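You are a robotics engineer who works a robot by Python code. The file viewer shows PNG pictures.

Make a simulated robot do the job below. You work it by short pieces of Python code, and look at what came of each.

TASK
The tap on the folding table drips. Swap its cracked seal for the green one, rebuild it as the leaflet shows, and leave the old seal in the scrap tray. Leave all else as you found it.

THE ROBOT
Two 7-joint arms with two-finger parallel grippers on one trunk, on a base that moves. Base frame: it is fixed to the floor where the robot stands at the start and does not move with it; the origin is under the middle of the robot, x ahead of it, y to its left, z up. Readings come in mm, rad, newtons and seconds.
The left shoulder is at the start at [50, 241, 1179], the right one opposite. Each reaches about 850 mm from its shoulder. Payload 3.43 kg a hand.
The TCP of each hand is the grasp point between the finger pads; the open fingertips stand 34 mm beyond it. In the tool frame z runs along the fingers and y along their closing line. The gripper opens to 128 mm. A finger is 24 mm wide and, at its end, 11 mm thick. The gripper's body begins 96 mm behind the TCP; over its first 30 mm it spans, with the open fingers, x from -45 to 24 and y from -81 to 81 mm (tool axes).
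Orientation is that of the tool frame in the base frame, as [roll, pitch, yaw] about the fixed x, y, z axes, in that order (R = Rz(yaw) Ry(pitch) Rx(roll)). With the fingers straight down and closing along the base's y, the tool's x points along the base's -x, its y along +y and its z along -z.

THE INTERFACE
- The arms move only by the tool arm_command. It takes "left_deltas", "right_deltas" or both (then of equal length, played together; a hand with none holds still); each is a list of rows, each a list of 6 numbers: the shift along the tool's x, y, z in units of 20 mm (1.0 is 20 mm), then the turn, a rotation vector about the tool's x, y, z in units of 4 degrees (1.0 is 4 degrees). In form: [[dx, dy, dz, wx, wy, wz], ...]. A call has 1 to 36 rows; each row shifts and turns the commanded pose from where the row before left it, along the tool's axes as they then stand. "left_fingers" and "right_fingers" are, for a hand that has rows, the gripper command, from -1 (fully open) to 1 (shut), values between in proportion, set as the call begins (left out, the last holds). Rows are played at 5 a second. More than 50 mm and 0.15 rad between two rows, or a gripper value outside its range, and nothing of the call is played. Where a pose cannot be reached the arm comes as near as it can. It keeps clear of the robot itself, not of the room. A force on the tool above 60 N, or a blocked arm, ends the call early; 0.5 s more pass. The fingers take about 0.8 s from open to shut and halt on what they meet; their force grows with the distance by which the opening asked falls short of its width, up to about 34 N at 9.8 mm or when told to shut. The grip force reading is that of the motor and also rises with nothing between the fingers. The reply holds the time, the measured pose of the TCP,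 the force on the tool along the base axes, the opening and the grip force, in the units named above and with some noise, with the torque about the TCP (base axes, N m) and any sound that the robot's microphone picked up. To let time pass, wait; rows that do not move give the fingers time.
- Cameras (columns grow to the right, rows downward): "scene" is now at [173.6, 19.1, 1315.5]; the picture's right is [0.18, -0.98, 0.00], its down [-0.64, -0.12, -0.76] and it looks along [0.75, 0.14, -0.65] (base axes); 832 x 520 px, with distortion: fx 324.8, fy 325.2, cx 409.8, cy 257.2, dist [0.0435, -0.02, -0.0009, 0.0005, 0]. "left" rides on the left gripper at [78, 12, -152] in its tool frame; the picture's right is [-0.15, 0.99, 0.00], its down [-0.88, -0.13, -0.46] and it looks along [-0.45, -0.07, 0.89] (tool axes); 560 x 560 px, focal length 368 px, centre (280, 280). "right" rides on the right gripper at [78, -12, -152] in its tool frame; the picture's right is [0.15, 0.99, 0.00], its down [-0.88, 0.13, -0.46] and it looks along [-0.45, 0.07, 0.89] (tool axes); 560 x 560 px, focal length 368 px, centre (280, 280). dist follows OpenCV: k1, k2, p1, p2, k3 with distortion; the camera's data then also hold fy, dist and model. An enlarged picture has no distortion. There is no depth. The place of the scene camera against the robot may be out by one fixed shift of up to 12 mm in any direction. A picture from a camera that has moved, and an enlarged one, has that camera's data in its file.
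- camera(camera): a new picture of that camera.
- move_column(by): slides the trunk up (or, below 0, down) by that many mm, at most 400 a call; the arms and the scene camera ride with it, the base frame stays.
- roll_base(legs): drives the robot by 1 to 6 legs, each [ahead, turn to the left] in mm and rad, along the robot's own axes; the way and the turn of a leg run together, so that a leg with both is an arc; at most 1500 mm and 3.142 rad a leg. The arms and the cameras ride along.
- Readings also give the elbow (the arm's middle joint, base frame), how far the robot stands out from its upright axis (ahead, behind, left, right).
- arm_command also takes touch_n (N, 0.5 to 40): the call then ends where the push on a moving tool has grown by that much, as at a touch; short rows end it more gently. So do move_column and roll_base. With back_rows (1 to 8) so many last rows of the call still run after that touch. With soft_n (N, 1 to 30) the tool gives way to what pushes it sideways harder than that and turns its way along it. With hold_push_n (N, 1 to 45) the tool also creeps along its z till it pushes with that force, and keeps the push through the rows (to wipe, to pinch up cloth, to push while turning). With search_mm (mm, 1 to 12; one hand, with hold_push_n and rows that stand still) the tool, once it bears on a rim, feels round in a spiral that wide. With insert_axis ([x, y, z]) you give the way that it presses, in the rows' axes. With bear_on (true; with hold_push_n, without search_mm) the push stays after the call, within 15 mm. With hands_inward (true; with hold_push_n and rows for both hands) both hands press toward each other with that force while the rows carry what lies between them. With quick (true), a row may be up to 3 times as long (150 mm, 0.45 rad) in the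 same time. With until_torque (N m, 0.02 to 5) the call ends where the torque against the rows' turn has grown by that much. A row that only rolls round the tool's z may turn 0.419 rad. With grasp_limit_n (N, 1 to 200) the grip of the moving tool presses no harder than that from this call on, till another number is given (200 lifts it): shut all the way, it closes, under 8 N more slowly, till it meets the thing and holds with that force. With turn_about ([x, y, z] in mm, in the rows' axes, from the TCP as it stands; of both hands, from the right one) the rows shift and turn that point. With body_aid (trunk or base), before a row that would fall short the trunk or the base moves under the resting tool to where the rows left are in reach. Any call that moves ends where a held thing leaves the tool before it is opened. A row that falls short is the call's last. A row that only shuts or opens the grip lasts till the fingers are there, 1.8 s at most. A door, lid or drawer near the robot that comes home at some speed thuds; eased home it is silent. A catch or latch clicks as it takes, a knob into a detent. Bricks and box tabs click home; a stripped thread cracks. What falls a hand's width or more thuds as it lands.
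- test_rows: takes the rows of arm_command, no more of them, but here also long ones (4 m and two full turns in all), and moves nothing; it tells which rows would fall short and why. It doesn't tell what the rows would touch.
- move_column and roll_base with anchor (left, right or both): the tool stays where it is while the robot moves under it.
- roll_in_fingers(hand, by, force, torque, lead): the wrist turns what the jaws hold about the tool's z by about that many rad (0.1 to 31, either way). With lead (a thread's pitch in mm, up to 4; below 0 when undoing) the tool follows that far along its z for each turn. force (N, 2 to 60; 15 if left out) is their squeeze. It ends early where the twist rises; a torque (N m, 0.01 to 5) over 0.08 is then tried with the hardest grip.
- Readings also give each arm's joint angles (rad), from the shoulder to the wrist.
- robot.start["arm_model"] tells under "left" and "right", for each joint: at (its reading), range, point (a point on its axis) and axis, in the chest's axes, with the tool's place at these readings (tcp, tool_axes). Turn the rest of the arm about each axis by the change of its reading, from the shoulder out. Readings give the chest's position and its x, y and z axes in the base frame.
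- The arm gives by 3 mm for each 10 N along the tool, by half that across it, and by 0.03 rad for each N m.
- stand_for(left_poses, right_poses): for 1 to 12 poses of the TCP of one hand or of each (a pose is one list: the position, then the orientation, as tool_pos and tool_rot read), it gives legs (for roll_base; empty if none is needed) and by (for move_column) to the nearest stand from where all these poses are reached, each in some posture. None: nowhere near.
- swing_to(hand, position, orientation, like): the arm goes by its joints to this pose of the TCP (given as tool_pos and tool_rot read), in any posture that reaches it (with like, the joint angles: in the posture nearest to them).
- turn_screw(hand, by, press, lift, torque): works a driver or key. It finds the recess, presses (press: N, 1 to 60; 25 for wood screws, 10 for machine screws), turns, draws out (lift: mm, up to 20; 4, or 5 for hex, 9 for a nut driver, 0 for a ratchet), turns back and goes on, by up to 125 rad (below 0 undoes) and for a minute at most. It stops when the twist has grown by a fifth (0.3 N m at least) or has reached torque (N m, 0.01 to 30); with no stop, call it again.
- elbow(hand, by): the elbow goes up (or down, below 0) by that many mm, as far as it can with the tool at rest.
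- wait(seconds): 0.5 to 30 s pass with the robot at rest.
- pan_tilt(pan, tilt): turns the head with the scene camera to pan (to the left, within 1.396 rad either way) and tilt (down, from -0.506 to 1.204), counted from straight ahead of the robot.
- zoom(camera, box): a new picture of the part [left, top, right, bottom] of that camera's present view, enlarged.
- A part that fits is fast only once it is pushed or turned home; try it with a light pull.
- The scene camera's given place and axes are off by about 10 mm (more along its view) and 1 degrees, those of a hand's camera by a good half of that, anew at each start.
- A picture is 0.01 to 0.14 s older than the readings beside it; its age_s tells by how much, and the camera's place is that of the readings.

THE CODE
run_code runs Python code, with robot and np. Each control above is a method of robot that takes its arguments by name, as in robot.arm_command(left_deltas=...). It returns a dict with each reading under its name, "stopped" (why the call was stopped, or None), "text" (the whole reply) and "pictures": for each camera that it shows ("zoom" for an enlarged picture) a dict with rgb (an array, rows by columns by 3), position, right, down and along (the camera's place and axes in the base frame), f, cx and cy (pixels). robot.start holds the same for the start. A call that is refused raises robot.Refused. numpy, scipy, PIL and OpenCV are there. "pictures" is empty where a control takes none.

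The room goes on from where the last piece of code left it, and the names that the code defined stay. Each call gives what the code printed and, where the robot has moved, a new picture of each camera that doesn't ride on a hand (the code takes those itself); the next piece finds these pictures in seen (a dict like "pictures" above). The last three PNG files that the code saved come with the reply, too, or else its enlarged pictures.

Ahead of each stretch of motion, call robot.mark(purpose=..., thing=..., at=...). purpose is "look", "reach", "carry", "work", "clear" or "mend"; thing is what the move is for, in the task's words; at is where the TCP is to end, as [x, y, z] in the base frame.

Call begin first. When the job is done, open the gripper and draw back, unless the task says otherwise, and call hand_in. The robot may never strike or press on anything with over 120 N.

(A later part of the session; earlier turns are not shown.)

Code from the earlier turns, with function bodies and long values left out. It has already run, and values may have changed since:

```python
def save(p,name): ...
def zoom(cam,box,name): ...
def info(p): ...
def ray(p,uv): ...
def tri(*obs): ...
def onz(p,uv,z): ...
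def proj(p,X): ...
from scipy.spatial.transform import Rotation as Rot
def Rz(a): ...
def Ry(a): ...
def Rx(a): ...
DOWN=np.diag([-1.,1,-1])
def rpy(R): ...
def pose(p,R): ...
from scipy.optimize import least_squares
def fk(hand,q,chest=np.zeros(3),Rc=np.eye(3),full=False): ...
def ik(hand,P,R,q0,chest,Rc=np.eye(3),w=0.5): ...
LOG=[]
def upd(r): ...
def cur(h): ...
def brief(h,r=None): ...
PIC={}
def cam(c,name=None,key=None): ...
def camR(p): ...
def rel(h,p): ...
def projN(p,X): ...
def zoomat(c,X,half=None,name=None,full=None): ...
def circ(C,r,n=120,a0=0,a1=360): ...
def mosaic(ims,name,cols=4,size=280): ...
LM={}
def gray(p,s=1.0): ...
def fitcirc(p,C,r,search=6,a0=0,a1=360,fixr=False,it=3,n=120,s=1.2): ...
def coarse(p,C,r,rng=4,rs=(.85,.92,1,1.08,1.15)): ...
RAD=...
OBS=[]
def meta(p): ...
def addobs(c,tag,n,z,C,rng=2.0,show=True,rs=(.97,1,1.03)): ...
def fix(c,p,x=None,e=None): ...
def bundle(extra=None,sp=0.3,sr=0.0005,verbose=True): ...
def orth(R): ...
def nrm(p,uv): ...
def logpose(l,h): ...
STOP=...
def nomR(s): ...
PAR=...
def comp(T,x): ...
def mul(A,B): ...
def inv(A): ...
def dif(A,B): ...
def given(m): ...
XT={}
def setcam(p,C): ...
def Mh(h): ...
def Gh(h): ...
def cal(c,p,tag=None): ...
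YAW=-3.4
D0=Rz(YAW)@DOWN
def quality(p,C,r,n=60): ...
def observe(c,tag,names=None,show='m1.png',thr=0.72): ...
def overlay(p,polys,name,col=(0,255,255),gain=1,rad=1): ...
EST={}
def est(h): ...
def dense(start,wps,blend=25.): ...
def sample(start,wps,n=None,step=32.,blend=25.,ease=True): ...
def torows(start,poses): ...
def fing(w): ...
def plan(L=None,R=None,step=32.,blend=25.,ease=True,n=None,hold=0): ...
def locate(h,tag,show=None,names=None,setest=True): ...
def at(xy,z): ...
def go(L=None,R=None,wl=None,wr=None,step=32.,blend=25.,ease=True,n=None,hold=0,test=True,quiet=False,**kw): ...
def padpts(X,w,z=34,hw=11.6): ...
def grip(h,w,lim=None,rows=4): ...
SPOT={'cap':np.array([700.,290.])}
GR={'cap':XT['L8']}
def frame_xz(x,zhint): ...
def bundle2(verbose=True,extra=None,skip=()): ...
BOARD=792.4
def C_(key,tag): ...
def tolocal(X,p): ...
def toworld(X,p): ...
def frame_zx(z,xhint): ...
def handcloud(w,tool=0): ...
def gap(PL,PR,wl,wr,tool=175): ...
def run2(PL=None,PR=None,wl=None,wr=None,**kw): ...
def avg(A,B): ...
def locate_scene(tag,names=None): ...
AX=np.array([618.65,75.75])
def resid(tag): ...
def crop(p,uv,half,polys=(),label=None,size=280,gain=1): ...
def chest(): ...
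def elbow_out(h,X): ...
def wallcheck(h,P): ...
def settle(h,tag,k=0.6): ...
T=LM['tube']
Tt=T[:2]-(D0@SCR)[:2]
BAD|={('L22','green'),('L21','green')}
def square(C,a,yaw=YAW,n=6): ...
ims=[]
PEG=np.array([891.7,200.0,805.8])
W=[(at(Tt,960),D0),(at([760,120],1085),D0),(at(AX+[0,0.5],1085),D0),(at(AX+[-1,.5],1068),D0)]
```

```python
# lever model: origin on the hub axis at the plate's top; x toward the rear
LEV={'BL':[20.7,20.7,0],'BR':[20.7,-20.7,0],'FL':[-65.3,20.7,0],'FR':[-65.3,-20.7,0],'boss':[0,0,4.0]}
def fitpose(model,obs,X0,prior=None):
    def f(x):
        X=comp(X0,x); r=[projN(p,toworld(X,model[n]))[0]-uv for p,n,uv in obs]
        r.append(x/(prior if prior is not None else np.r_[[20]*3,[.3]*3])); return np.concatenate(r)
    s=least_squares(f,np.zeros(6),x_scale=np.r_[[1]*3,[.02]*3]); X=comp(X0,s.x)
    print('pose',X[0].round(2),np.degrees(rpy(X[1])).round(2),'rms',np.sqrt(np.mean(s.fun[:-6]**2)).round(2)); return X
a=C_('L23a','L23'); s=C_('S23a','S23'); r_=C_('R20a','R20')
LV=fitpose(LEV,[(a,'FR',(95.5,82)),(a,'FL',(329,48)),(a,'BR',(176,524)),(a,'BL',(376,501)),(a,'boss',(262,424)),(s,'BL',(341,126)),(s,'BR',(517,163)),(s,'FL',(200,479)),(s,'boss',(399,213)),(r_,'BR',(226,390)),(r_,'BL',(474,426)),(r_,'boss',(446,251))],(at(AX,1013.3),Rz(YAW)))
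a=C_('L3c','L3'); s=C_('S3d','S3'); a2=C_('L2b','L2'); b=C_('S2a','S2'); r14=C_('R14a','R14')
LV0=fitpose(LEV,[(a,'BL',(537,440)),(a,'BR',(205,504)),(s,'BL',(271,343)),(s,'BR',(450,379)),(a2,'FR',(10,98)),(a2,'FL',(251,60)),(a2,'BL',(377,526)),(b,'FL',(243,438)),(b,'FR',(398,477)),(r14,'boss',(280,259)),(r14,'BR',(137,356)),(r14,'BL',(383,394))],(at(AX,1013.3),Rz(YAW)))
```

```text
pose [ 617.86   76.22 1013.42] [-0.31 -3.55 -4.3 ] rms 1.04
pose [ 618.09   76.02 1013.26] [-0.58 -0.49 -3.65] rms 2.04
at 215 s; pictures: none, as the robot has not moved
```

```python
Rl=Rz(-4.2)@Ry(-3.3); Rg=Rl@DOWN; LVc=(LV[0],Rl)
Pg=toworld(LVc,[0,0,22])
go(L=[(Pg,Rg)],step=12)
grip('left',0,rows=1)
X=locate('left','L24',setest=False); GR['lever']=X
robot.mark(purpose='work',thing='lever',at=[618.6,76,1070])
r=go(L=[(at(AX,Pg[2]+4),D0),(at(AX,Pg[2]+30),D0)],n=12,ease=False,blend=2,touch_n=12)
settle('left','L25'); locate('right','R25',setest=False); locate_scene('S25')
PIC['L25a']=zoom('left',[180,130,380,330],'l.png'); PIC['S25a']=zoom('scene',[300,220,470,326],'s.png'); PIC['R25a']=zoomat('right',at(AX,1015),full=C_('R25','R25'),name='r.png',half=60)
```

```text
left P [ 616.5   74.7 1036. ] rpy [3.136 0.05  3.074] F [0.7, -0.4, -1.1] T [-0.01, 0.02, -0.01] w 58.0 g 0.1 stop None t 216.6
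left P [ 616.3   74.7 1035.9] rpy [3.14  0.058 3.073] F [0.3, 1.3, 0.0] T [0.06, -0.01, 0.0] w 41.1 g 33.7 stop None t 217.8
L24 seen: ['spL', 'lpL', 'lpR', 'spRR', 'ringL', 'pedFL', 'ringR', 'pedFR', 'hot']
L24 TCP [ 616.51   75.11 1035.07] sd [0.07 0.07 0.04] rms 0.1 | vs aim [-0.08 -1.2  -0.31] [2.5 1.5 5.2] | vs reading [ 0.21  0.41 -0.83]
left P [ 618.4   74.3 1064.8] rpy [3.140e+00 2.000e-03 3.082e+00] F [0.0, -0.3, 0.0] T [-0.01, -0.02, 0.02] w 41.1 g 33.7 stop None t 220.7
L25 seen: ['spL', 'lpL', 'lpR', 'spRR', 'ringL', 'pedFL', 'ringR', 'pedFR', 'hot', 'cold']
L25 TCP [ 618.34   75.21 1065.54] sd [0.08 0.07 0.04] rms 0.14 | vs aim [-0.31 -0.54  0.16] [ 1.9 -1.4  0.6] | vs reading [-0.06  0.91  0.74]
R25 seen: ['spL', 'lpL', 'spR', 'lpR', 'spRR', 'ringR', 'pedFR', 'hot', 'green']
R25 TCP [ 668.33 -141.67 1104.9 ] sd [0.27 0.15 0.13] rms 0.65 | vs aim [ 0.33 -1.67 -2.1 ] [3.5 2.5 1.8] | vs reading [-0.27  0.13 -0.2 ]
S25 seen: ['lpL', 'spR', 'lpR', 'spRR', 'ringL', 'pedFL', 'ringR', 'pedFR', 'cold']
S25 [-0.05  0.29 -0.27] [ 0.8 -0.  -0. ]
at 221 s; pictures: scene, l.png, s.png, r.png
```

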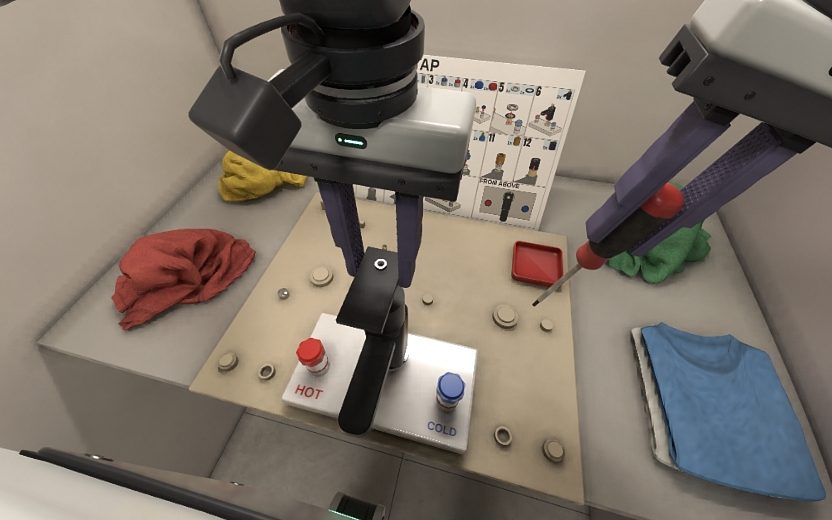

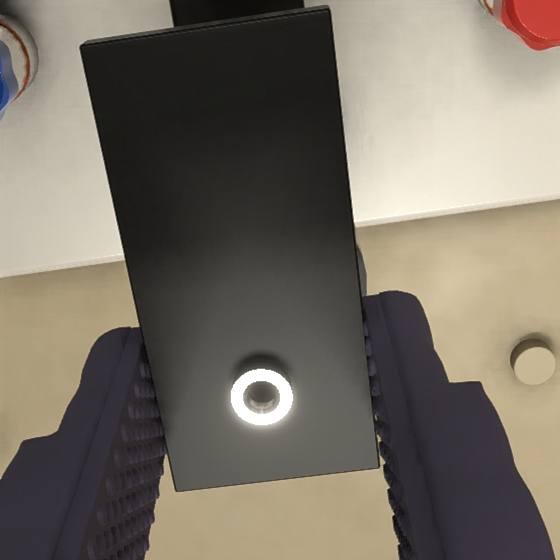

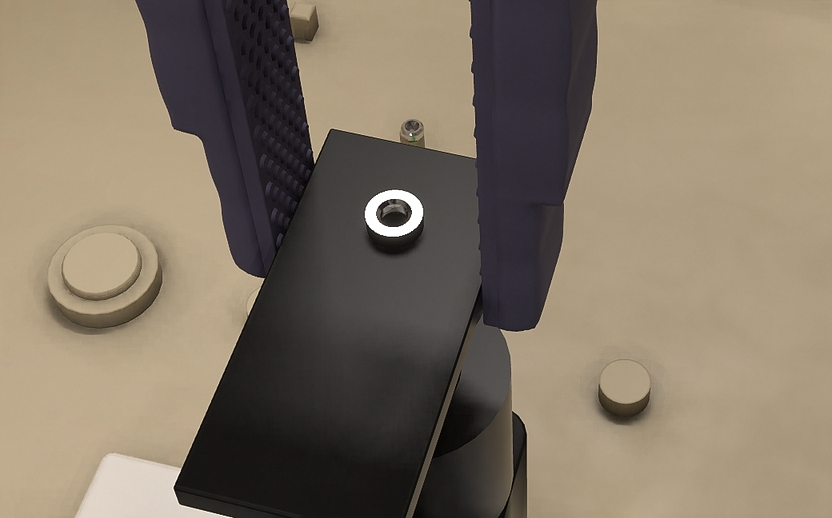

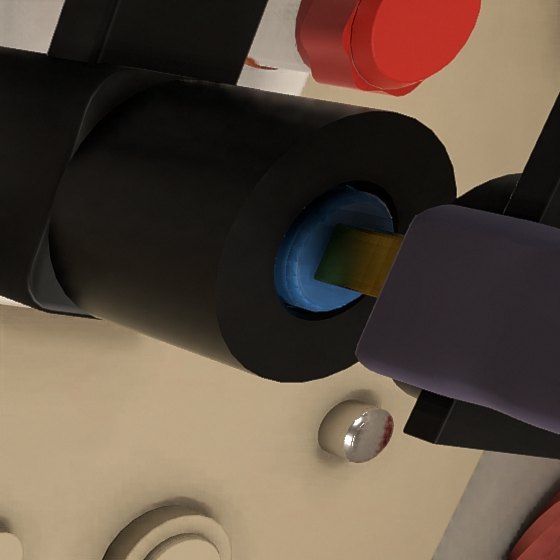

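```python
a=C_('L25a','L25'); s=C_('S25a','S25')
LV=fitpose(LEV,[(a,'FR',(81,46)),(a,'FL',(330,9)),(a,'BR',(175.5,491.5)),(a,'BL',(379,468.5)),(a,'boss',(262,397)),(s,'BL',(331,129)),(s,'FL',(175,487)),(s,'boss',(394,213))],(at(AX,1043.3),Rz(YAW)))
HL=mul(inv(XT['L25']),LV); print(HL[0].round(2),HL[1].round(3))
def tcp_for(obj,H): return mul(obj,inv(H))
Xp=tcp_for((at(PEG,BOARD+21.3),Rz(YAW)),HL); print(Xp)
Rp=D0; Pp=at(PEG,BOARD+21.3)-Rp@(HL[0]+HL[1]@[0,0,-15])+[0,0,-15]; print(Pp)
W=[(at(AX,1085),D0),(at([800,170],1070),D0),(at(Pp,940),Rp),(Pp+[0,0,22],Rp)]
P=sample(est('left'),W,blend=[12,70,40],step=36); print(gap(P,[est('right')]*len(P),41,29),wallcheck('left',P))
robot.mark(purpose='carry',thing='lever',at=[float(x) for x in Pp.round()])
go(L=W,blend=[12,70,40],step=36)
X=settle('left','L26'); locate_scene('S26'); locate('right','R26',setest=False); save(PIC['L26'],'l.png')
PIC['S26p']=zoomat('scene',[891,199,815],full=C_('S26','S26'),name='s.png')
print(mul(X,HL))
```

```text
pose [ 618.     75.12 1044.29] [ 0.88 -0.35 -3.79] rms 0.85
[ 0.36 -0.15 21.25] [[-1.    -0.007  0.005]
 [-0.007  1.    -0.013]
 [-0.005 -0.013 -1.   ]]
(array([892.18576063, 200.40883259, 834.94767246]), array([[-0.99863017,  0.05202041, -0.00562663],
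       [ 0.05208988,  0.99855781, -0.01299792],
       [ 0.00494235, -0.01327321, -0.99989969]]))
[891.98132574 199.93559178 834.95208371]
[46, 45, 53, 70, 85, 101, 117, 135, 156, 178, 201, 223, 246, 267, 276, 278, 280, 281] 197
left P [890.6 201.1 858.2] rpy [3.140e+00 2.000e-03 3.082e+00] F [0.1, 0.3, -1.2] T [-0.03, 0.01, 0.01] w 41.1 g 34.6 stop None t 224.8
L26 seen: ['green', 'tube']
L26 TCP [889.12 204.96 856.  ] sd [0.36 0.9  0.42] rms 2.15 | vs aim [-2.86  5.03 -0.96] [-14.2   2.5  33.6] | vs reading [-1.48  3.86 -2.2 ]
S26 seen: ['spL', 'lpL', 'spR', 'lpR', 'spRR', 'ringL', 'pedFL', 'ringR', 'pedFR', 'hot', 'cold']
S26 [-0.08  0.29 -0.25] [0.8 0.2 0. ]
R26 seen: ['spL', 'lpL', 'spR', 'lpR', 'spRR', 'ringR', 'pedFR', 'hot', 'green']
R26 TCP [ 668.4  -141.56 1104.94] sd [0.27 0.15 0.13] rms 0.68 | vs aim [ 0.4  -1.56 -2.06] [3.4 2.5 1.9] | vs reading [-0.2   0.14 -0.26]
(array([888.71214046, 204.5181045 , 834.74711147]), array([[ 9.99452706e-01,  3.29424727e-02, -3.01363276e-03],
       [-3.29394412e-02,  9.99456798e-01,  1.05008182e-03],
       [ 3.04658804e-03, -9.50239735e-04,  9.99994908e-01]]))
at 225 s; pictures: scene, l.png, s.png
```

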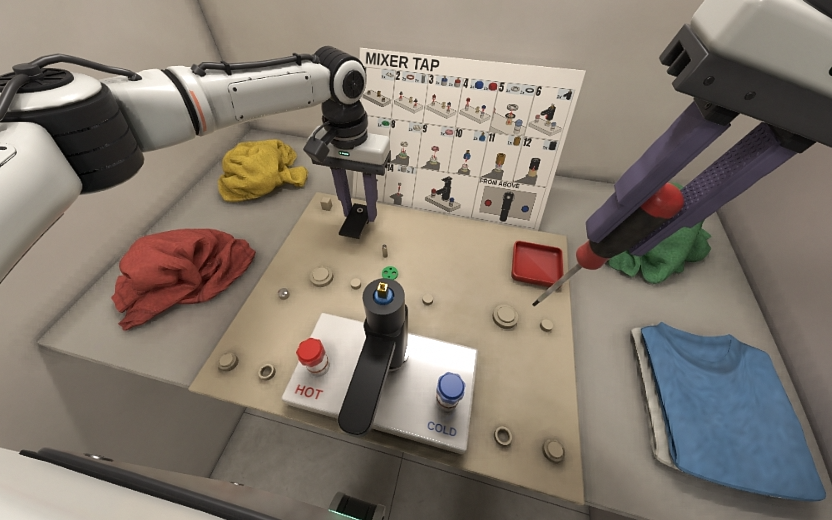

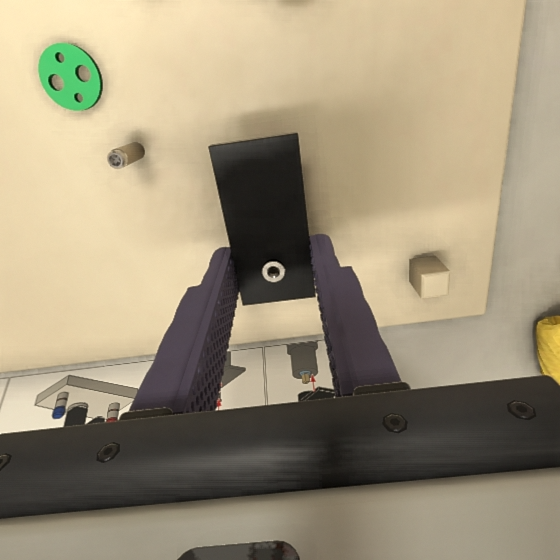

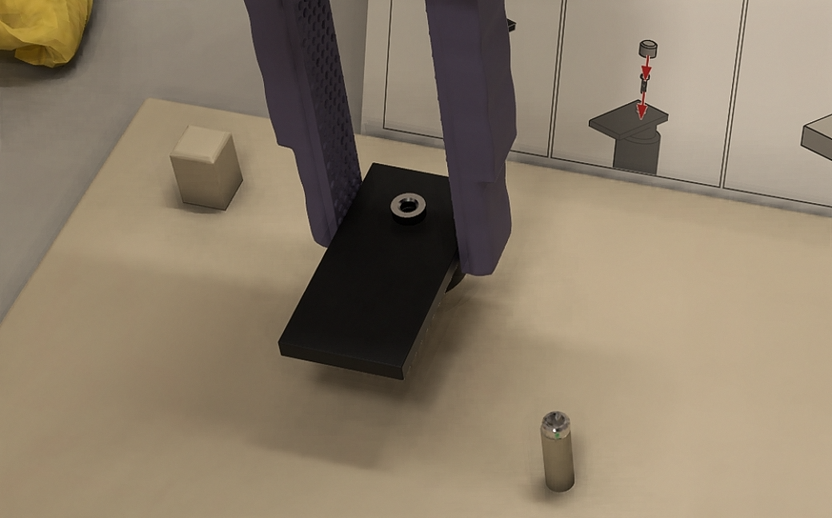

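```python
RAD.pop('tube')
for o in OBS:
    if o[2]=='tube' and int(o[1][1:])>=22: BAD.add((o[1],'tube'))
    if o[2] in('hot','cold') and o[0]=='right' and int(o[1][1:])>=16: BAD.add((o[1],o[2]))
def solve_hand(h,tag,extra=()):
    obs=[o for o in OBS if o[1]==tag and o[2] in LM and (tag,o[2]) not in BAD]; g=given(PIC[tag])
    while True:
        def f(x):
            X=comp(STOP[tag],x); C=mul(X,Mh(h)); r=[x/np.r_[[.6]*3,[.002]*3],dif(g,mul(X,Gh(h)))/np.r_[[.6]*3,[.0015]*3]]
            for o in obs:
                c=C[1].T@(LM[o[2]]-C[0]); r.append((c[:2]/c[2]-nrm(o[3],o[4]))*o[3]['f']/(.35+.05*o[3]['f']/c[2]))
            return np.concatenate(r)
        s=least_squares(f,np.zeros(6),x_scale=np.r_[[1]*3,[.003]*3])
        e=np.linalg.norm(s.fun[12:].reshape(-1,2),axis=1) if obs else np.zeros(1)
        if e.max()>2.2 and len(obs)>1:
            o=obs.pop(int(e.argmax())); BAD.add((tag,o[2])); print('  drop',o[2],e.max().round(1))
        else: break
    X=XT[tag]=comp(STOP[tag],s.x); PAR['t_'+tag]=s.x.copy(); sd=np.sqrt(np.diag(np.linalg.inv(s.jac.T@s.jac)))
    print(tag,'TCP',X[0].round(2),'sd',sd[:3].round(2),'n',len(obs),'emax',e.max().round(1),'| vs aim',(X[0]-est(h)[0]).round(2),(Rot.from_matrix(X[1]@est(h)[1].T).as_rotvec()*1000).round(1),'| vs reading',(X[0]-STOP[tag][0]).round(2))
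    return X
import io,contextlib
def locate(h,tag,show=None,names=None,setest=False):
    with contextlib.redirect_stdout(io.StringIO()): observe(h,tag,names=names,show=show)
    X=solve_hand(h,tag)
    if setest: EST[h]=X
    return X
_ls=locate_scene
def locate_scene(tag,names=None):
    with contextlib.redirect_stdout(io.StringIO()): _ls(tag,names)
EST['left']=(Pp+[0,0,22],Rp)
X=solve_hand('left','L26'); print(mul(X,HL)[0].round(2))
s=C_('S26p','S26'); zb=mul(X,HL)[0][2]
print('boss by scene',onz(s,(408,205),zb+4), 'FL',onz(s,(279,341),zb),toworld(mul(X,HL),LEV['FL']).round(1))
bundle2(1)
```

```text
L26 TCP [891.83 200.6  858.27] sd [0.14 0.24 0.39] n 1 emax 0.2 | vs aim [-0.15  0.66  1.31] [ 0.7 -1.4  0.8] | vs reading [ 1.23 -0.5   0.07]
[891.5  200.48 837.01]
boss by scene [891.3 199.8 841. ] FL [827.5 224.6 837. ] [827.7 225.4 836.9]
Mleft [ 2.56 -3.44 -7.57] [ 0.9  3.8 -2. ] sd [0.13 0.26 0.34] [0.7 0.5 0.5] 
Mright [ -1.21  -2.49 -10.87] [ 6.2 -2.  -6.5] sd [0.17 0.28 0.35] [0.8 0.7 0.6] 
Gleft [-0.1   0.4  -0.07] [ 1.   0.2 -0.2] sd [0.17 0.17 0.16] [0.6 0.6 0.5] 
Gright [0.2  0.09 0.18] [ 0.  -0.   0.9] sd [0.24 0.24 0.23] [0.8 0.8 0.8] 
scene [-2.85  1.06 -6.12] [-5.7  4.5  0.7] sd [0.27 0.38 0.38] [0.8 0.7 0.7] 
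pad [11.78  0.69 32.75] [0.05 0.11 0.5 ]
l_cold [568.   -16.07 887.71] [0.18 0.13 0.35]
l_green [781.11 114.86 796.19] [0.2  0.13 0.36]
l_hot [579.23 173.51 887.72] [0.19 0.13 0.35]
l_lpL [748.46 238.55 805.93] [0.21 0.15 0.37]
l_lpR [ 728.4  -100.79  805.93] [0.2  0.14 0.36]
l_pedFL [568.29 323.4  806.13] [0.24 0.18 0.36]
l_pedFR [ 539.42 -163.7   806.11] [0.22 0.17 0.35]
l_ringL [564.28 257.56 802.34] [0.22 0.16 0.35]
l_ringR [543.16 -97.81 802.3 ] [0.21 0.15 0.35]
l_spL [744.46 170.68 801.76] [0.2  0.13 0.36]
l_spR [736.36  34.96 801.77] [0.19 0.12 0.35]
l_spRR [ 724.3  -168.68  801.81] [0.21 0.17 0.36]
l_tube [822.44 134.03 818.46] [0.2  0.14 0.37]
finger res px [ 0.5  0.3 -0.   0.2  0.6 -1.5  0.8  1.   0.6  1.8 -0.8 -3.4  0.1 -0.4
  0.5  1.9  0.1 -1.4 -2.1  0.8]
at 225 s; pictures: none, as the robot has not moved
```

```python
EST['left']=(Pp+[0,0.3,22.8],Rp)
r=go(L=[(Pp+[0,0,-3],Rp)],n=10,ease=False,touch_n=3.5)
X=locate('left','L27'); print(mul(X,HL)[0].round(2))
zoomat('scene',[891,199,815],full=C_('S26','S26'),name='s.png');
```

```text
left P [890.6 200.5 837.1] rpy [3.14  0.    3.082] F [-0.4, -1.0, -0.1] T [0.0, 0.07, 0.01] w 41.1 g 33.3 stop stopped in row 10 (left hand): the force on the tool changed by as much as was asked; the commanded pose now lies on the row's line, as far along as the tool got t 227.2
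L27 TCP [890.78 200.57 837.09] sd [0.14 0.24 0.39] n 1 emax 0.1 | vs aim [ 0.18  0.07 -0.01] [-0.4 -0.4  0.6] | vs reading [ 0.18  0.07 -0.01]
[890.42 200.47 815.83]
at 227 s; pictures: scene, s.png
```

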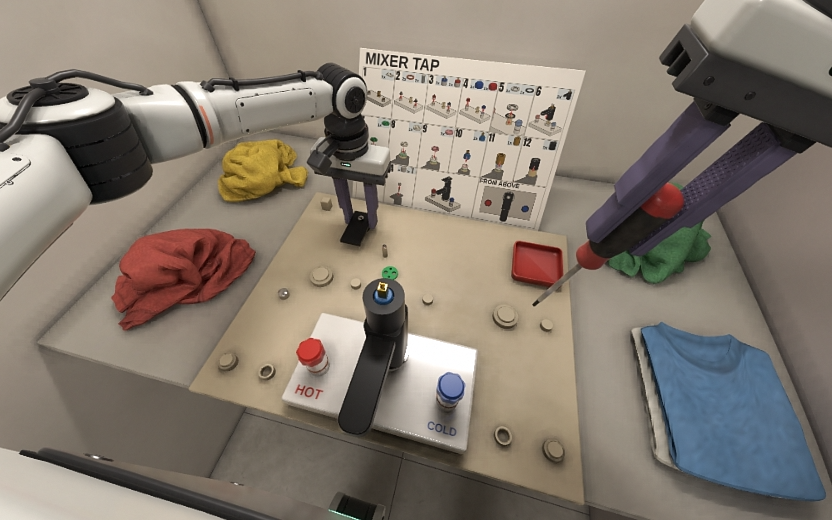

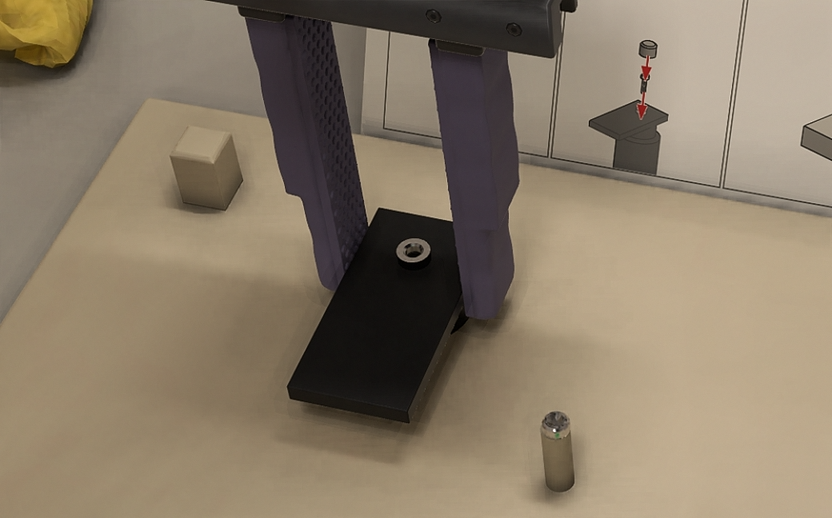

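```python
GR['lever_down']=XT['L27']
locate_scene('S27'); locate('right','R27')
PIC['S27a']=zoomat('scene',at(AX,975),full=C_('S27','S27'),name='s.png'); PIC['R27a']=zoomat('right',at(AX,975),full=C_('R27','R27'),name='r.png',half=60)
s=C_('S27a','S27'); r_=C_('R27a','R27')
for z in(988,990,992):
    o=[fitcirc(p,*coarse(p,at(AX,z),24,rng=2,rs=(.98,1,1.02)),search=3) for p in(s,r_)]; print(z,[(c.round(2),round(r,2),round(e,2)) for c,r,e in o])
overlay(s,[circ(at(AX,990),24,60),square(at(AX,1007),9,n=3),circ(at(AX,940),24,60)],'s.png',gain=2); overlay(r_,[circ(at(AX,990),24,60),square(at(AX,1007),9,n=3),circ(at(AX,940),24,60)],'r.png',gain=2);
```

```text
drop hot 2.4
R27 TCP [ 668.27 -141.84 1104.96] sd [0.24 0.18 0.16] n 8 emax 0.6 | vs aim [ 0.27 -1.84 -2.04] [3.7 2.7 1.9] | vs reading [-0.13  0.06 -0.14]
988 [(array([618.54,  76.13, 988.  ]), np.float64(23.7), 0.25), (array([618.64,  76.03, 988.  ]), np.float64(23.68), 0.22)]
990 [(array([617.37,  75.73, 990.  ]), np.float64(23.55), 0.25), (array([618.37,  74.1 , 990.  ]), np.float64(23.5), 0.21)]
992 [(array([616.21,  75.33, 992.  ]), np.float64(23.4), 0.25), (array([618.1 ,  72.18, 992.  ]), np.float64(23.33), 0.17)]
at 227 s; pictures: s.png, r.png
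```

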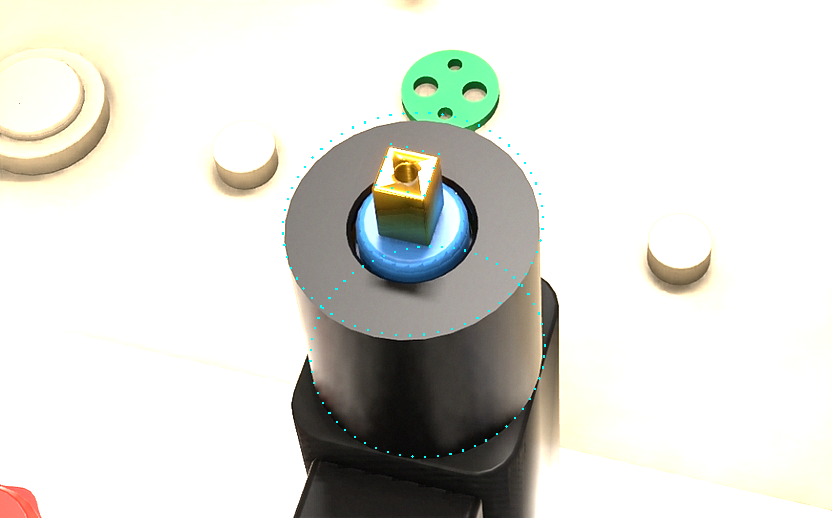

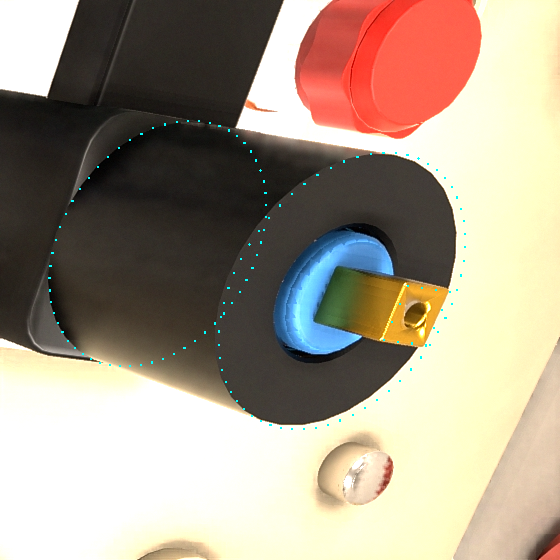

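```python
AX=np.array([618.6,76.05])
EST['left']=(XT['L27'][0],D0)
robot.mark(purpose='clear',thing='lever',at=[891,200,900])
grip('left',64,rows=1)
robot.mark(purpose='reach',thing='black shroud',at=[618.6,76,996])
W=[(at(XT['L27'][0],940),D0),(at([780,160],1062),D0),(at(AX,1066),D0),(at(AX,1030),D0)]
go(L=W,blend=[40,70,18],step=36)
X=settle('left','L28')
PIC['L28a']=zoom('left',[200,160,350,310],'l.png')
```

```text
left P [890.6 200.5 836.9] rpy [3.14  0.    3.082] F [0.6, -1.5, -0.3] T [-0.01, -0.02, -0.01] w 63.9 g 0.0 stop None t 227.8
left P [ 621.    75.7 1031.5] rpy [3.140e+00 2.000e-03 3.082e+00] F [-0.1, -0.5, -1.3] T [0.01, 0.02, 0.01] w 63.9 g 0.1 stop None t 232.0
L28 TCP [ 620.71   75.23 1030.96] sd [0.12 0.13 0.07] n 8 emax 0.5 | vs aim [ 2.11 -0.82  0.96] [ 1.7 -0.3  1. ] | vs reading [-0.29 -0.47 -0.54]
at 232 s; pictures: scene, l.png
```

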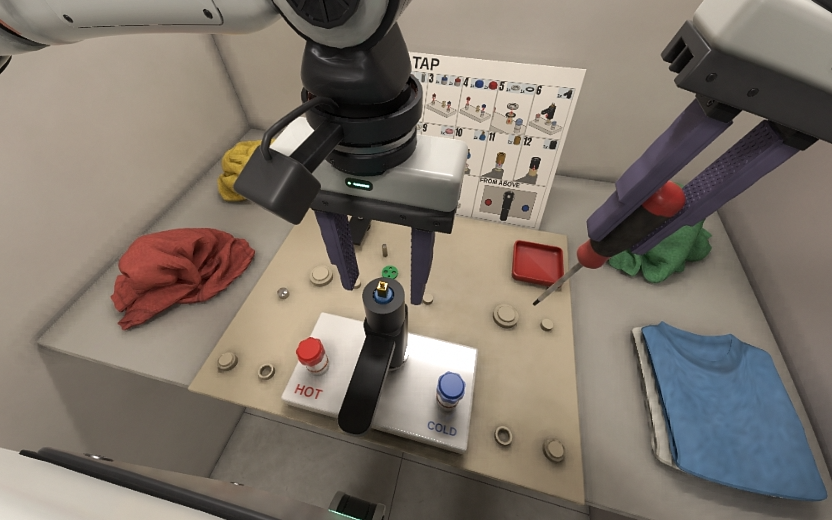

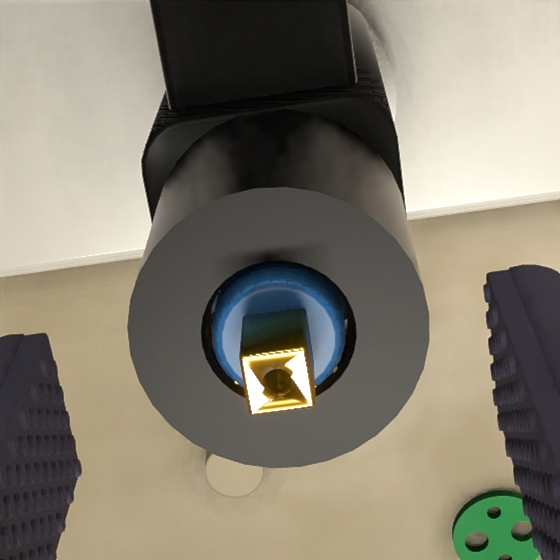

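```python
EST['left']=(EST['left'][0]+0.3*(X[0]-at(AX,1030)),EST['left'][1])
go(L=[(at(AX,994),D0)],step=14)
grip('left',0,rows=1)
X=locate('left','L29'); GR['shroud']=X
robot.mark(purpose='work',thing='black shroud',at=[618.6,76,1070])
r=go(L=[(at(AX,1006),D0)],n=6,ease=False,touch_n=12)
PIC['R29a']=zoomat('right',at(AX,960),full=C_('R27','R27'),name='r.png',half=60)
zoomat('scene',at(AX,965),full=C_('S27','S27'),name='s.png');
```

```text
left P [617.7  76.4 994.3] rpy [3.140e+00 2.000e-03 3.082e+00] F [0.9, -0.1, 0.4] T [0.0, 0.03, -0.02] w 63.9 g 0.1 stop None t 233.5
left P [619.4  75.5 994.4] rpy [3.141e+00 3.000e-03 3.084e+00] F [-0.6, -0.3, 0.5] T [0.03, -0.02, -0.01] w 46.5 g 34.1 stop None t 234.6
L29 TCP [618.68  76.08 995.16] sd [0.1  0.12 0.09] n 7 emax 0.4 | vs aim [0.08 0.03 1.16] [ 1.9 -0.4  1.2] | vs reading [-0.72  0.58  0.76]
left P [ 616.9   75.4 1007.4] rpy [3.139e+00 3.000e-03 3.084e+00] F [0.0, 0.9, -0.4] T [0.04, -0.01, 0.02] w 46.5 g 34.2 stop None t 236.1
heard pop
at 236 s; pictures: scene, r.png, s.png
```

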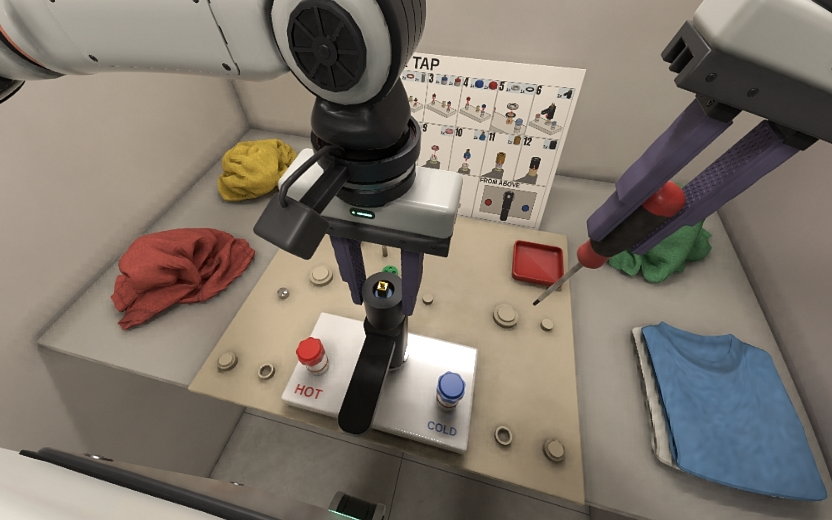

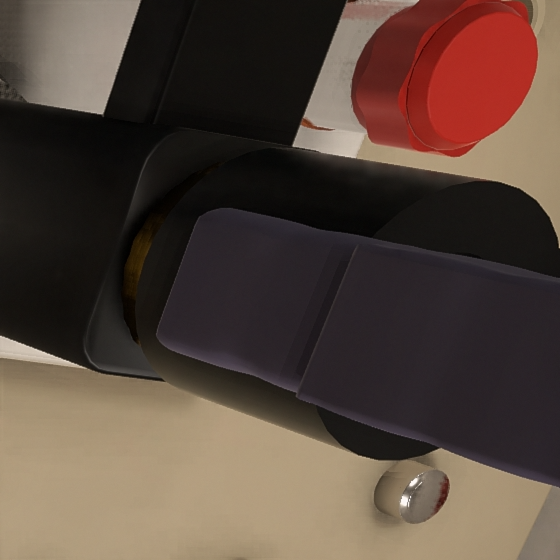

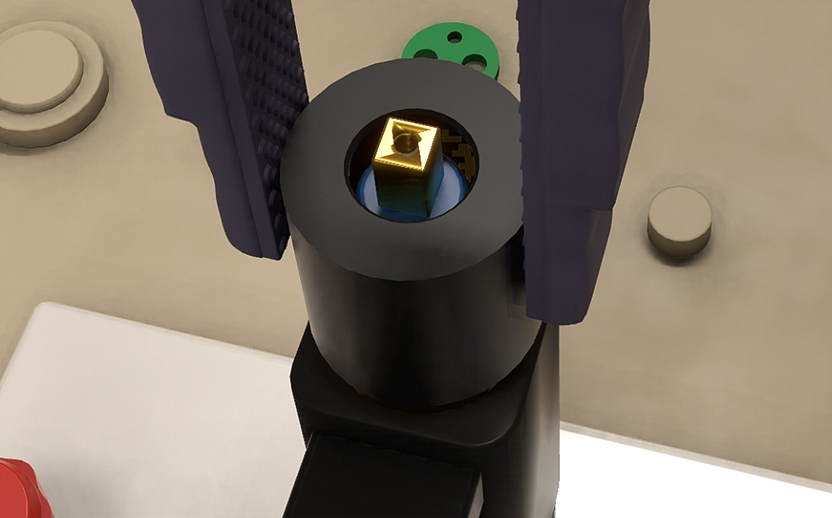

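```python
SPOT['shroud']=np.array([795.,292.])
robot.mark(purpose='carry',thing='black shroud',at=[795,292,848])
EST['left']=(at(AX,1006.8)+[-.5,0,0],D0)
go(L=[(at(AX,1092),D0),(at([740,225],1070),D0),(at(SPOT['shroud'],930),D0),(at(SPOT['shroud'],857),D0)],blend=[16,70,40],step=32)
r=go(L=[(at(SPOT['shroud'],843),D0)],n=7,ease=False,touch_n=2.5)
X=locate('left','L30'); GR['shroud_down']=X
locate_scene('S30'); locate('right','R30')
PIC['S30a']=zoomat('scene',at(AX,975),full=C_('S30','S30'),name='s.png'); PIC['R30a']=zoomat('right',at(AX,975),full=C_('R30','R30'),name='r.png',half=60)
```

```text
left P [793.6 292.2 857.7] rpy [3.141e+00 3.000e-03 3.084e+00] F [0.2, 0.2, -0.2] T [0.01, -0.01, 0.01] w 46.5 g 33.7 stop None t 241.0
left P [794.3 293.2 850.1] rpy [3.141e+00 1.000e-03 3.084e+00] F [0.4, 0.1, 0.3] T [0.03, 0.06, 0.01] w 46.5 g 34.0 stop stopped in row 6 (left hand): the force on the tool changed by as much as was asked; the commanded pose now lies on the row's line, as far along as the tool got t 242.7
L30 TCP [793.93 292.86 849.47] sd [0.12 0.15 0.3 ] n 2 emax 1.1 | vs aim [-0.37 -0.34 -0.63] [ 0.7  0.7 -1. ] | vs reading [-0.37 -0.34 -0.63]
  drop hot 2.3
R30 TCP [ 668.28 -141.82 1104.87] sd [0.24 0.18 0.16] n 8 emax 0.6 | vs aim [ 0.28 -1.82 -2.13] [3.5 2.7 2.1] | vs reading [-0.22  0.08 -0.23]
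at 243 s; pictures: scene, s.png, r.png
```

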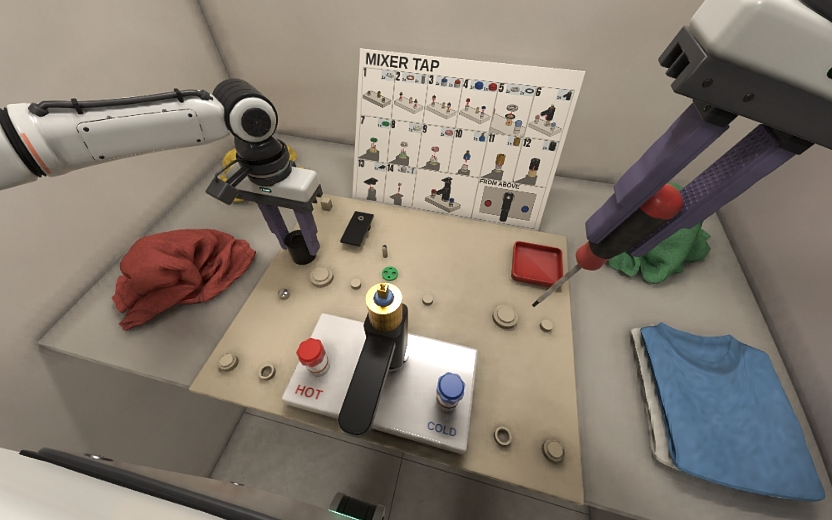

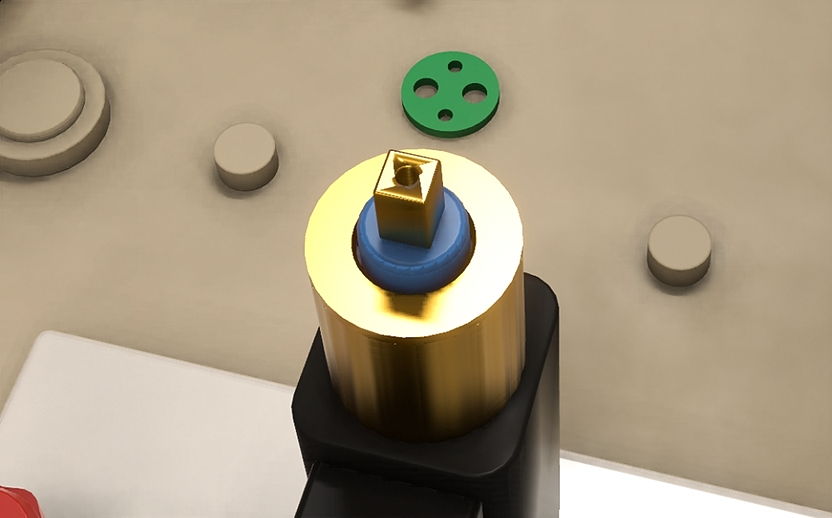

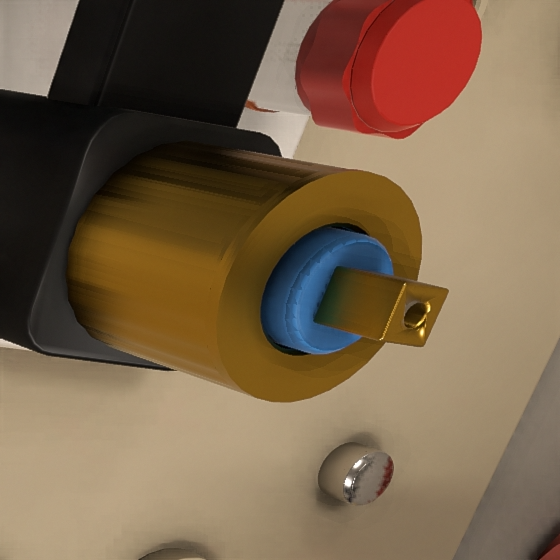

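```python
s=C_('S30a','S30'); r_=C_('R30a','R30')
for z in(983,984,985):
    o=[fitcirc(p,*coarse(p,at(AX,z),20.3,rng=1.5,rs=(.98,1,1.02)),search=3) for p in(s,r_)]; print(z,[(c.round(2),round(r,2),round(e,2)) for c,r,e in o])
print('stem top',[tri((s,a),(r_,b)) for a,b in(((389,151),(447,289)),((440,159),(431,346)),((429,203),(386,341)),((376,193),(406,281)))])
EST['left']=(GR['shroud_down'][0],D0)
robot.mark(purpose='clear',thing='black shroud',at=[795,292,900])
grip('left',60,rows=1)
robot.mark(purpose='reach',thing='brass sleeve',at=[618.6,76,992])
W=[(at(EST['left'][0],935),D0),(at([730,215],1062),D0),(at(AX,1066),D0),(at(AX,1028),D0)]
go(L=W,blend=[40,70,18],step=36)
X=settle('left','L31',0.8)
```

```text
983 [(array([619.12,  76.22, 983.  ]), np.float64(20.48), 0.23), (array([618.75,  76.87, 983.  ]), np.float64(20.47), 0.23)]
984 [(array([618.54,  76.02, 984.  ]), np.float64(20.42), 0.24), (array([618.62,  75.93, 984.  ]), np.float64(20.4), 0.23)]
985 [(array([617.97,  75.82, 985.  ]), np.float64(20.36), 0.24), (array([618.48,  74.98, 985.  ]), np.float64(20.32), 0.24)]
stem top [(array([ 615.8,   77.1, 1012.3]), [3.3, 3.3]), (array([ 620.2,   70.4, 1014.8]), [2.3, 2.3]), (array([ 620.8,   73.7, 1001.1]), [3.8, 3.8]), (array([615.9,  80.8, 999. ]), [2.3, 2.3])]
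left P [794.3 293.2 850.1] rpy [3.141e+00 1.000e-03 3.084e+00] F [-0.3, -0.3, 1.1] T [0.02, -0.01, 0.01] w 59.7 g 0.1 stop None t 243.4
left P [ 619.    74.5 1029.1] rpy [3.139e+00 1.000e-03 3.084e+00] F [0.2, -0.1, 1.0] T [0.01, -0.03, 0.04] w 59.7 g 0.0 stop None t 247.3
L31 TCP [ 618.97   73.68 1028.68] sd [0.12 0.13 0.07] n 8 emax 0.5 | vs aim [ 0.37 -2.37  0.68] [ 2.9 -0.3  1.2] | vs reading [-0.03 -0.82 -0.42]
at 247 s; pictures: scene, 824_zoom.png, 825_zoom.png, 826_zoom.png
```

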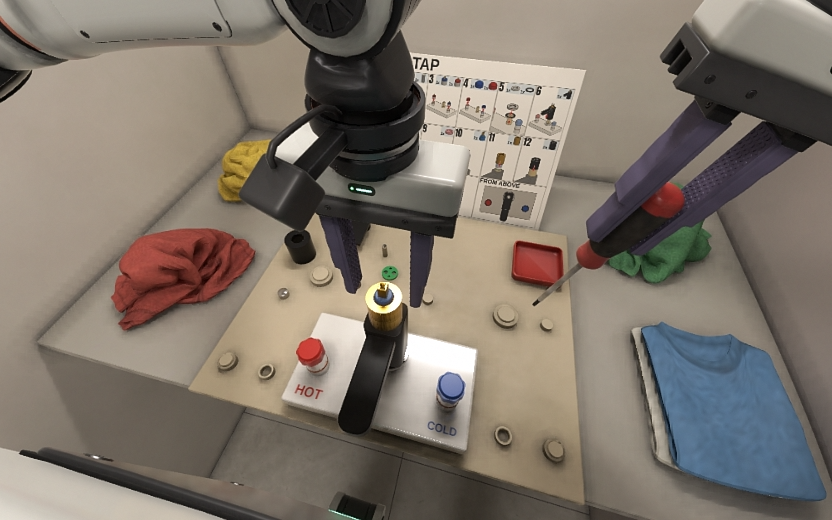

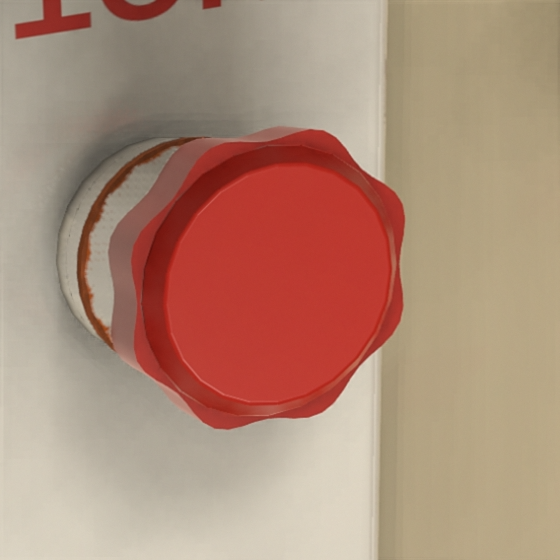

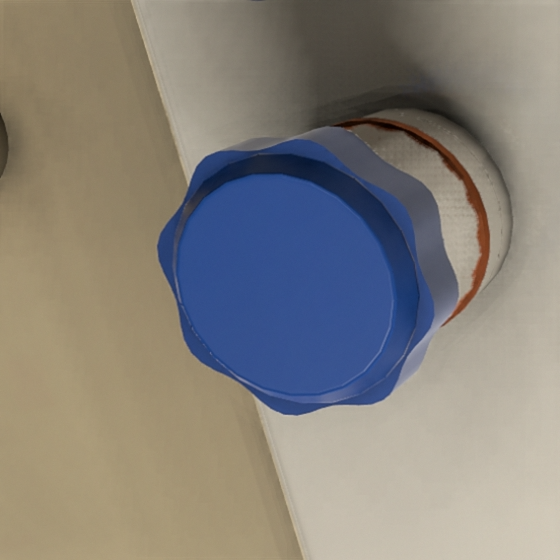

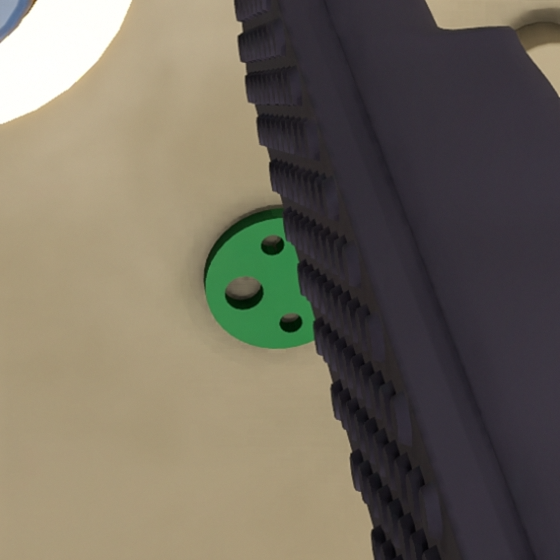

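```python
print('stem top',[tri((s,a),(r_,b)) for a,b in(((376,193),(447,289)),((389,151),(431,346)),((440,159),(386,341)),((429,203),(406,281)))])
go(L=[(at(AX,990),D0)],step=14)
grip('left',0,rows=1)
X=locate('left','L32'); GR['sleeve']=X
robot.mark(purpose='work',thing='brass sleeve',at=[618.6,76,1070])
r=go(L=[(at(AX,999),D0)],n=6,ease=False,touch_n=11)
PIC['R32a']=zoomat('right',at(AX,960),full=C_('R27','R27'),name='r.png',half=60)
zoomat('scene',at(AX,965),full=C_('S27','S27'),name='s.png');
```

```text
stem top [(array([ 614.1,   80.5, 1006. ]), [0.1, 0.1]), (array([ 623. ,   80.4, 1007. ]), [0.4, 0.4]), (array([ 622.8,   70.9, 1007.1]), [0.2, 0.2]), (array([ 613.1,   70.6, 1007. ]), [0.1, 0.1])]
left P [619.4  77.2 988.5] rpy [3.141e+00 1.000e-03 3.084e+00] F [-0.4, -0.1, -0.7] T [-0.03, -0.03, 0.0] w 59.7 g 0.1 stop None t 248.6
left P [619.   76.6 989.6] rpy [-3.140e+00  2.000e-03  3.085e+00] F [0.1, -1.5, 0.3] T [-0.09, -0.03, 0.01] w 40.5 g 34.1 stop None t 249.8
L32 TCP [618.36  77.   989.29] sd [0.1  0.12 0.09] n 7 emax 0.6 | vs aim [-0.24  0.95 -0.71] [-1.4 -1.3  2.1] | vs reading [-0.64  0.4  -0.31]
left P [617.1  77.4 996.1] rpy [3.141 0.004 3.085] F [0.8, -1.6, -8.8] T [-0.05, -0.14, 0.0] w 40.5 g 34.4 stop None t 251.4
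at 251 s; pictures: scene, r.png, s.png
```

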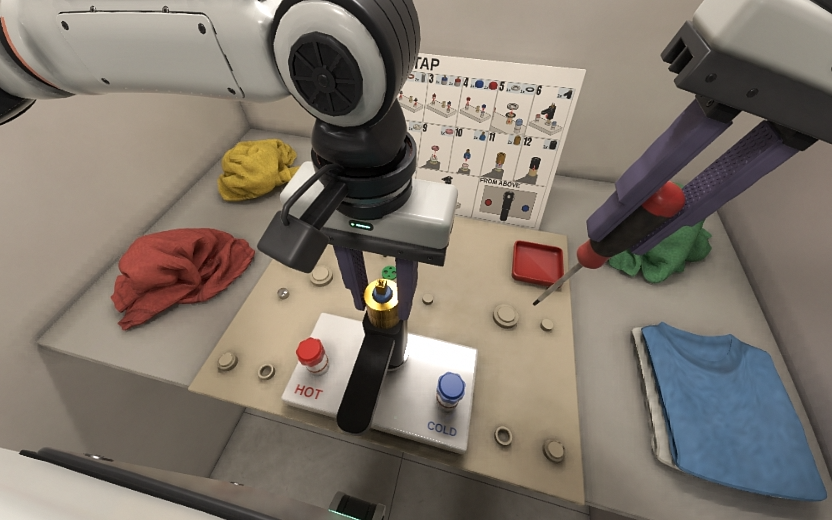

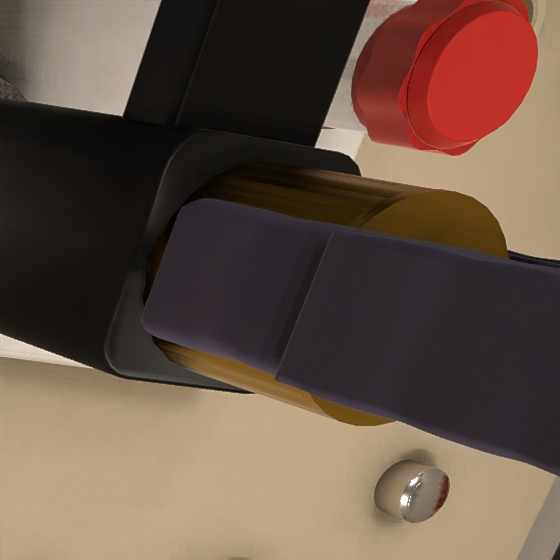

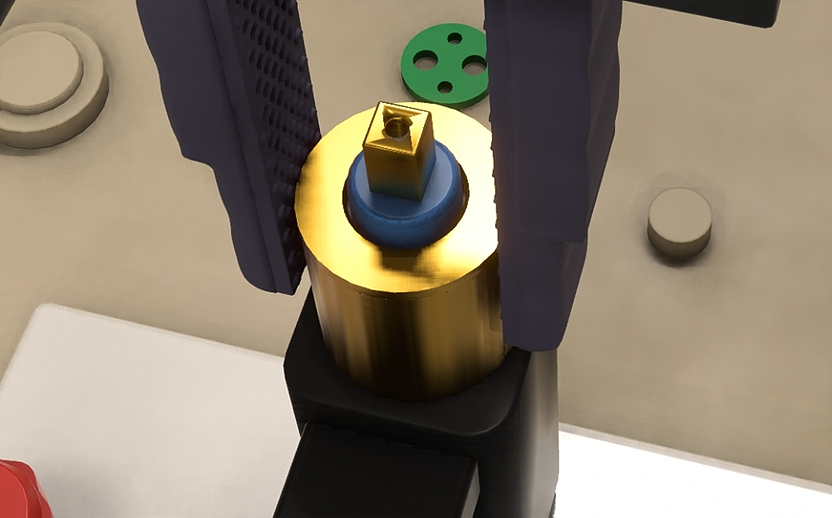

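```python
print(LOG[-1]['text'][-400:])
robot.mark(purpose='mend',thing='tap body, back on its seat',at=[618.6,76,989])
EST['left']=(at(AX+[-.3,.7],998.6),D0)
r=go(L=[(at(AX,980),D0)],n=10,ease=False,touch_n=27)
print(r['text'])
X=locate('left','L33')
PIC['R33a']=zoomat('right',at(AX,960),full=C_('R27','R27'),name='r.png',half=60)
zoomat('scene',at(AX,965),full=C_('S27','S27'),name='s.png');
```

```text
t_elbow: [525.0, -448.8, 1281.9]
left joints allow a turn about the tool's z of: [4.538, -1.396]
trunk travel left (down, up): [-353.0, 49.0]
robot x, y, heading: [280.4, -3.2, -0.061]
stands out: [441.0, 280.0, 458.0, 492.0]
chest position: [281.6, -1.7, 1178.5]
chest axes: [[0.9982, -0.0603, -0.0005], [0.0603, 0.9982, -0.0001], [0.0005, 0.0001, 1.0]]
head pan, tilt: [0.25, 0.901]
stops so far: 1
left P [619.9  76.4 990. ] rpy [3.140e+00 3.000e-03 3.084e+00] F [-1.9, 1.2, 16.4] T [0.08, 0.08, -0.02] w 40.5 g 34.0 stop None t 253.6
clock: 253.6
left_tool_pos: [619.9, 76.4, 990.0]
left_tool_rot: [3.14, 0.003, 3.084]
left_contact_force: [-1.9, 1.2, 16.4]
left_ft_torque: [0.08, 0.08, -0.02]
left_gripper_width: 40.5
left_gripper_force: 34.0
left_joint angles: [1.662, 0.593, -1.501, 2.169, 1.702, -1.628, 1.583]
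left_elbow: [621.4, 376.1, 1204.1]
right_tool_pos: [668.0, -142.5, 1104.5]
right_tool_rot: [2.929, -0.003, 3.085]
right_contact_force: [-0.3, 0.1, -0.5]
right_ft_torque: [-0.01, -0.02, 0.02]
right_gripper_width: 28.8
right_gripper_force: 34.1
right_joint angles: [2.005, 0.735, -1.585, 1.902, -1.093, 1.525, -1.943]
right_elbow: [524.0, -452.6, 1279.8]
left joints allow a turn about the tool's z of: [4.538, -1.396]
trunk travel left (down, up): [-353.0, 49.0]
robot x, y, heading: [280.3, -3.2, -0.061]
stands out: [440.0, 280.0, 457.0, 493.0]
chest position: [279.7, -3.4, 1179.4]
chest axes: [[0.9982, -0.0602, 0.0011], [0.0602, 0.9982, 0.0001], [-0.0011, 0.0, 1.0]]
head pan, tilt: [0.25, 0.901]
stops so far: 1
L33 TCP [618.98  76.33 989.11] sd [0.1  0.12 0.09] n 7 emax 0.4 | vs aim [0.38 0.28 9.11] [ 1.8 -0.1  1.1] | vs reading [-0.92 -0.07 -0.89]
at 254 s; pictures: scene, r.png, s.png
```

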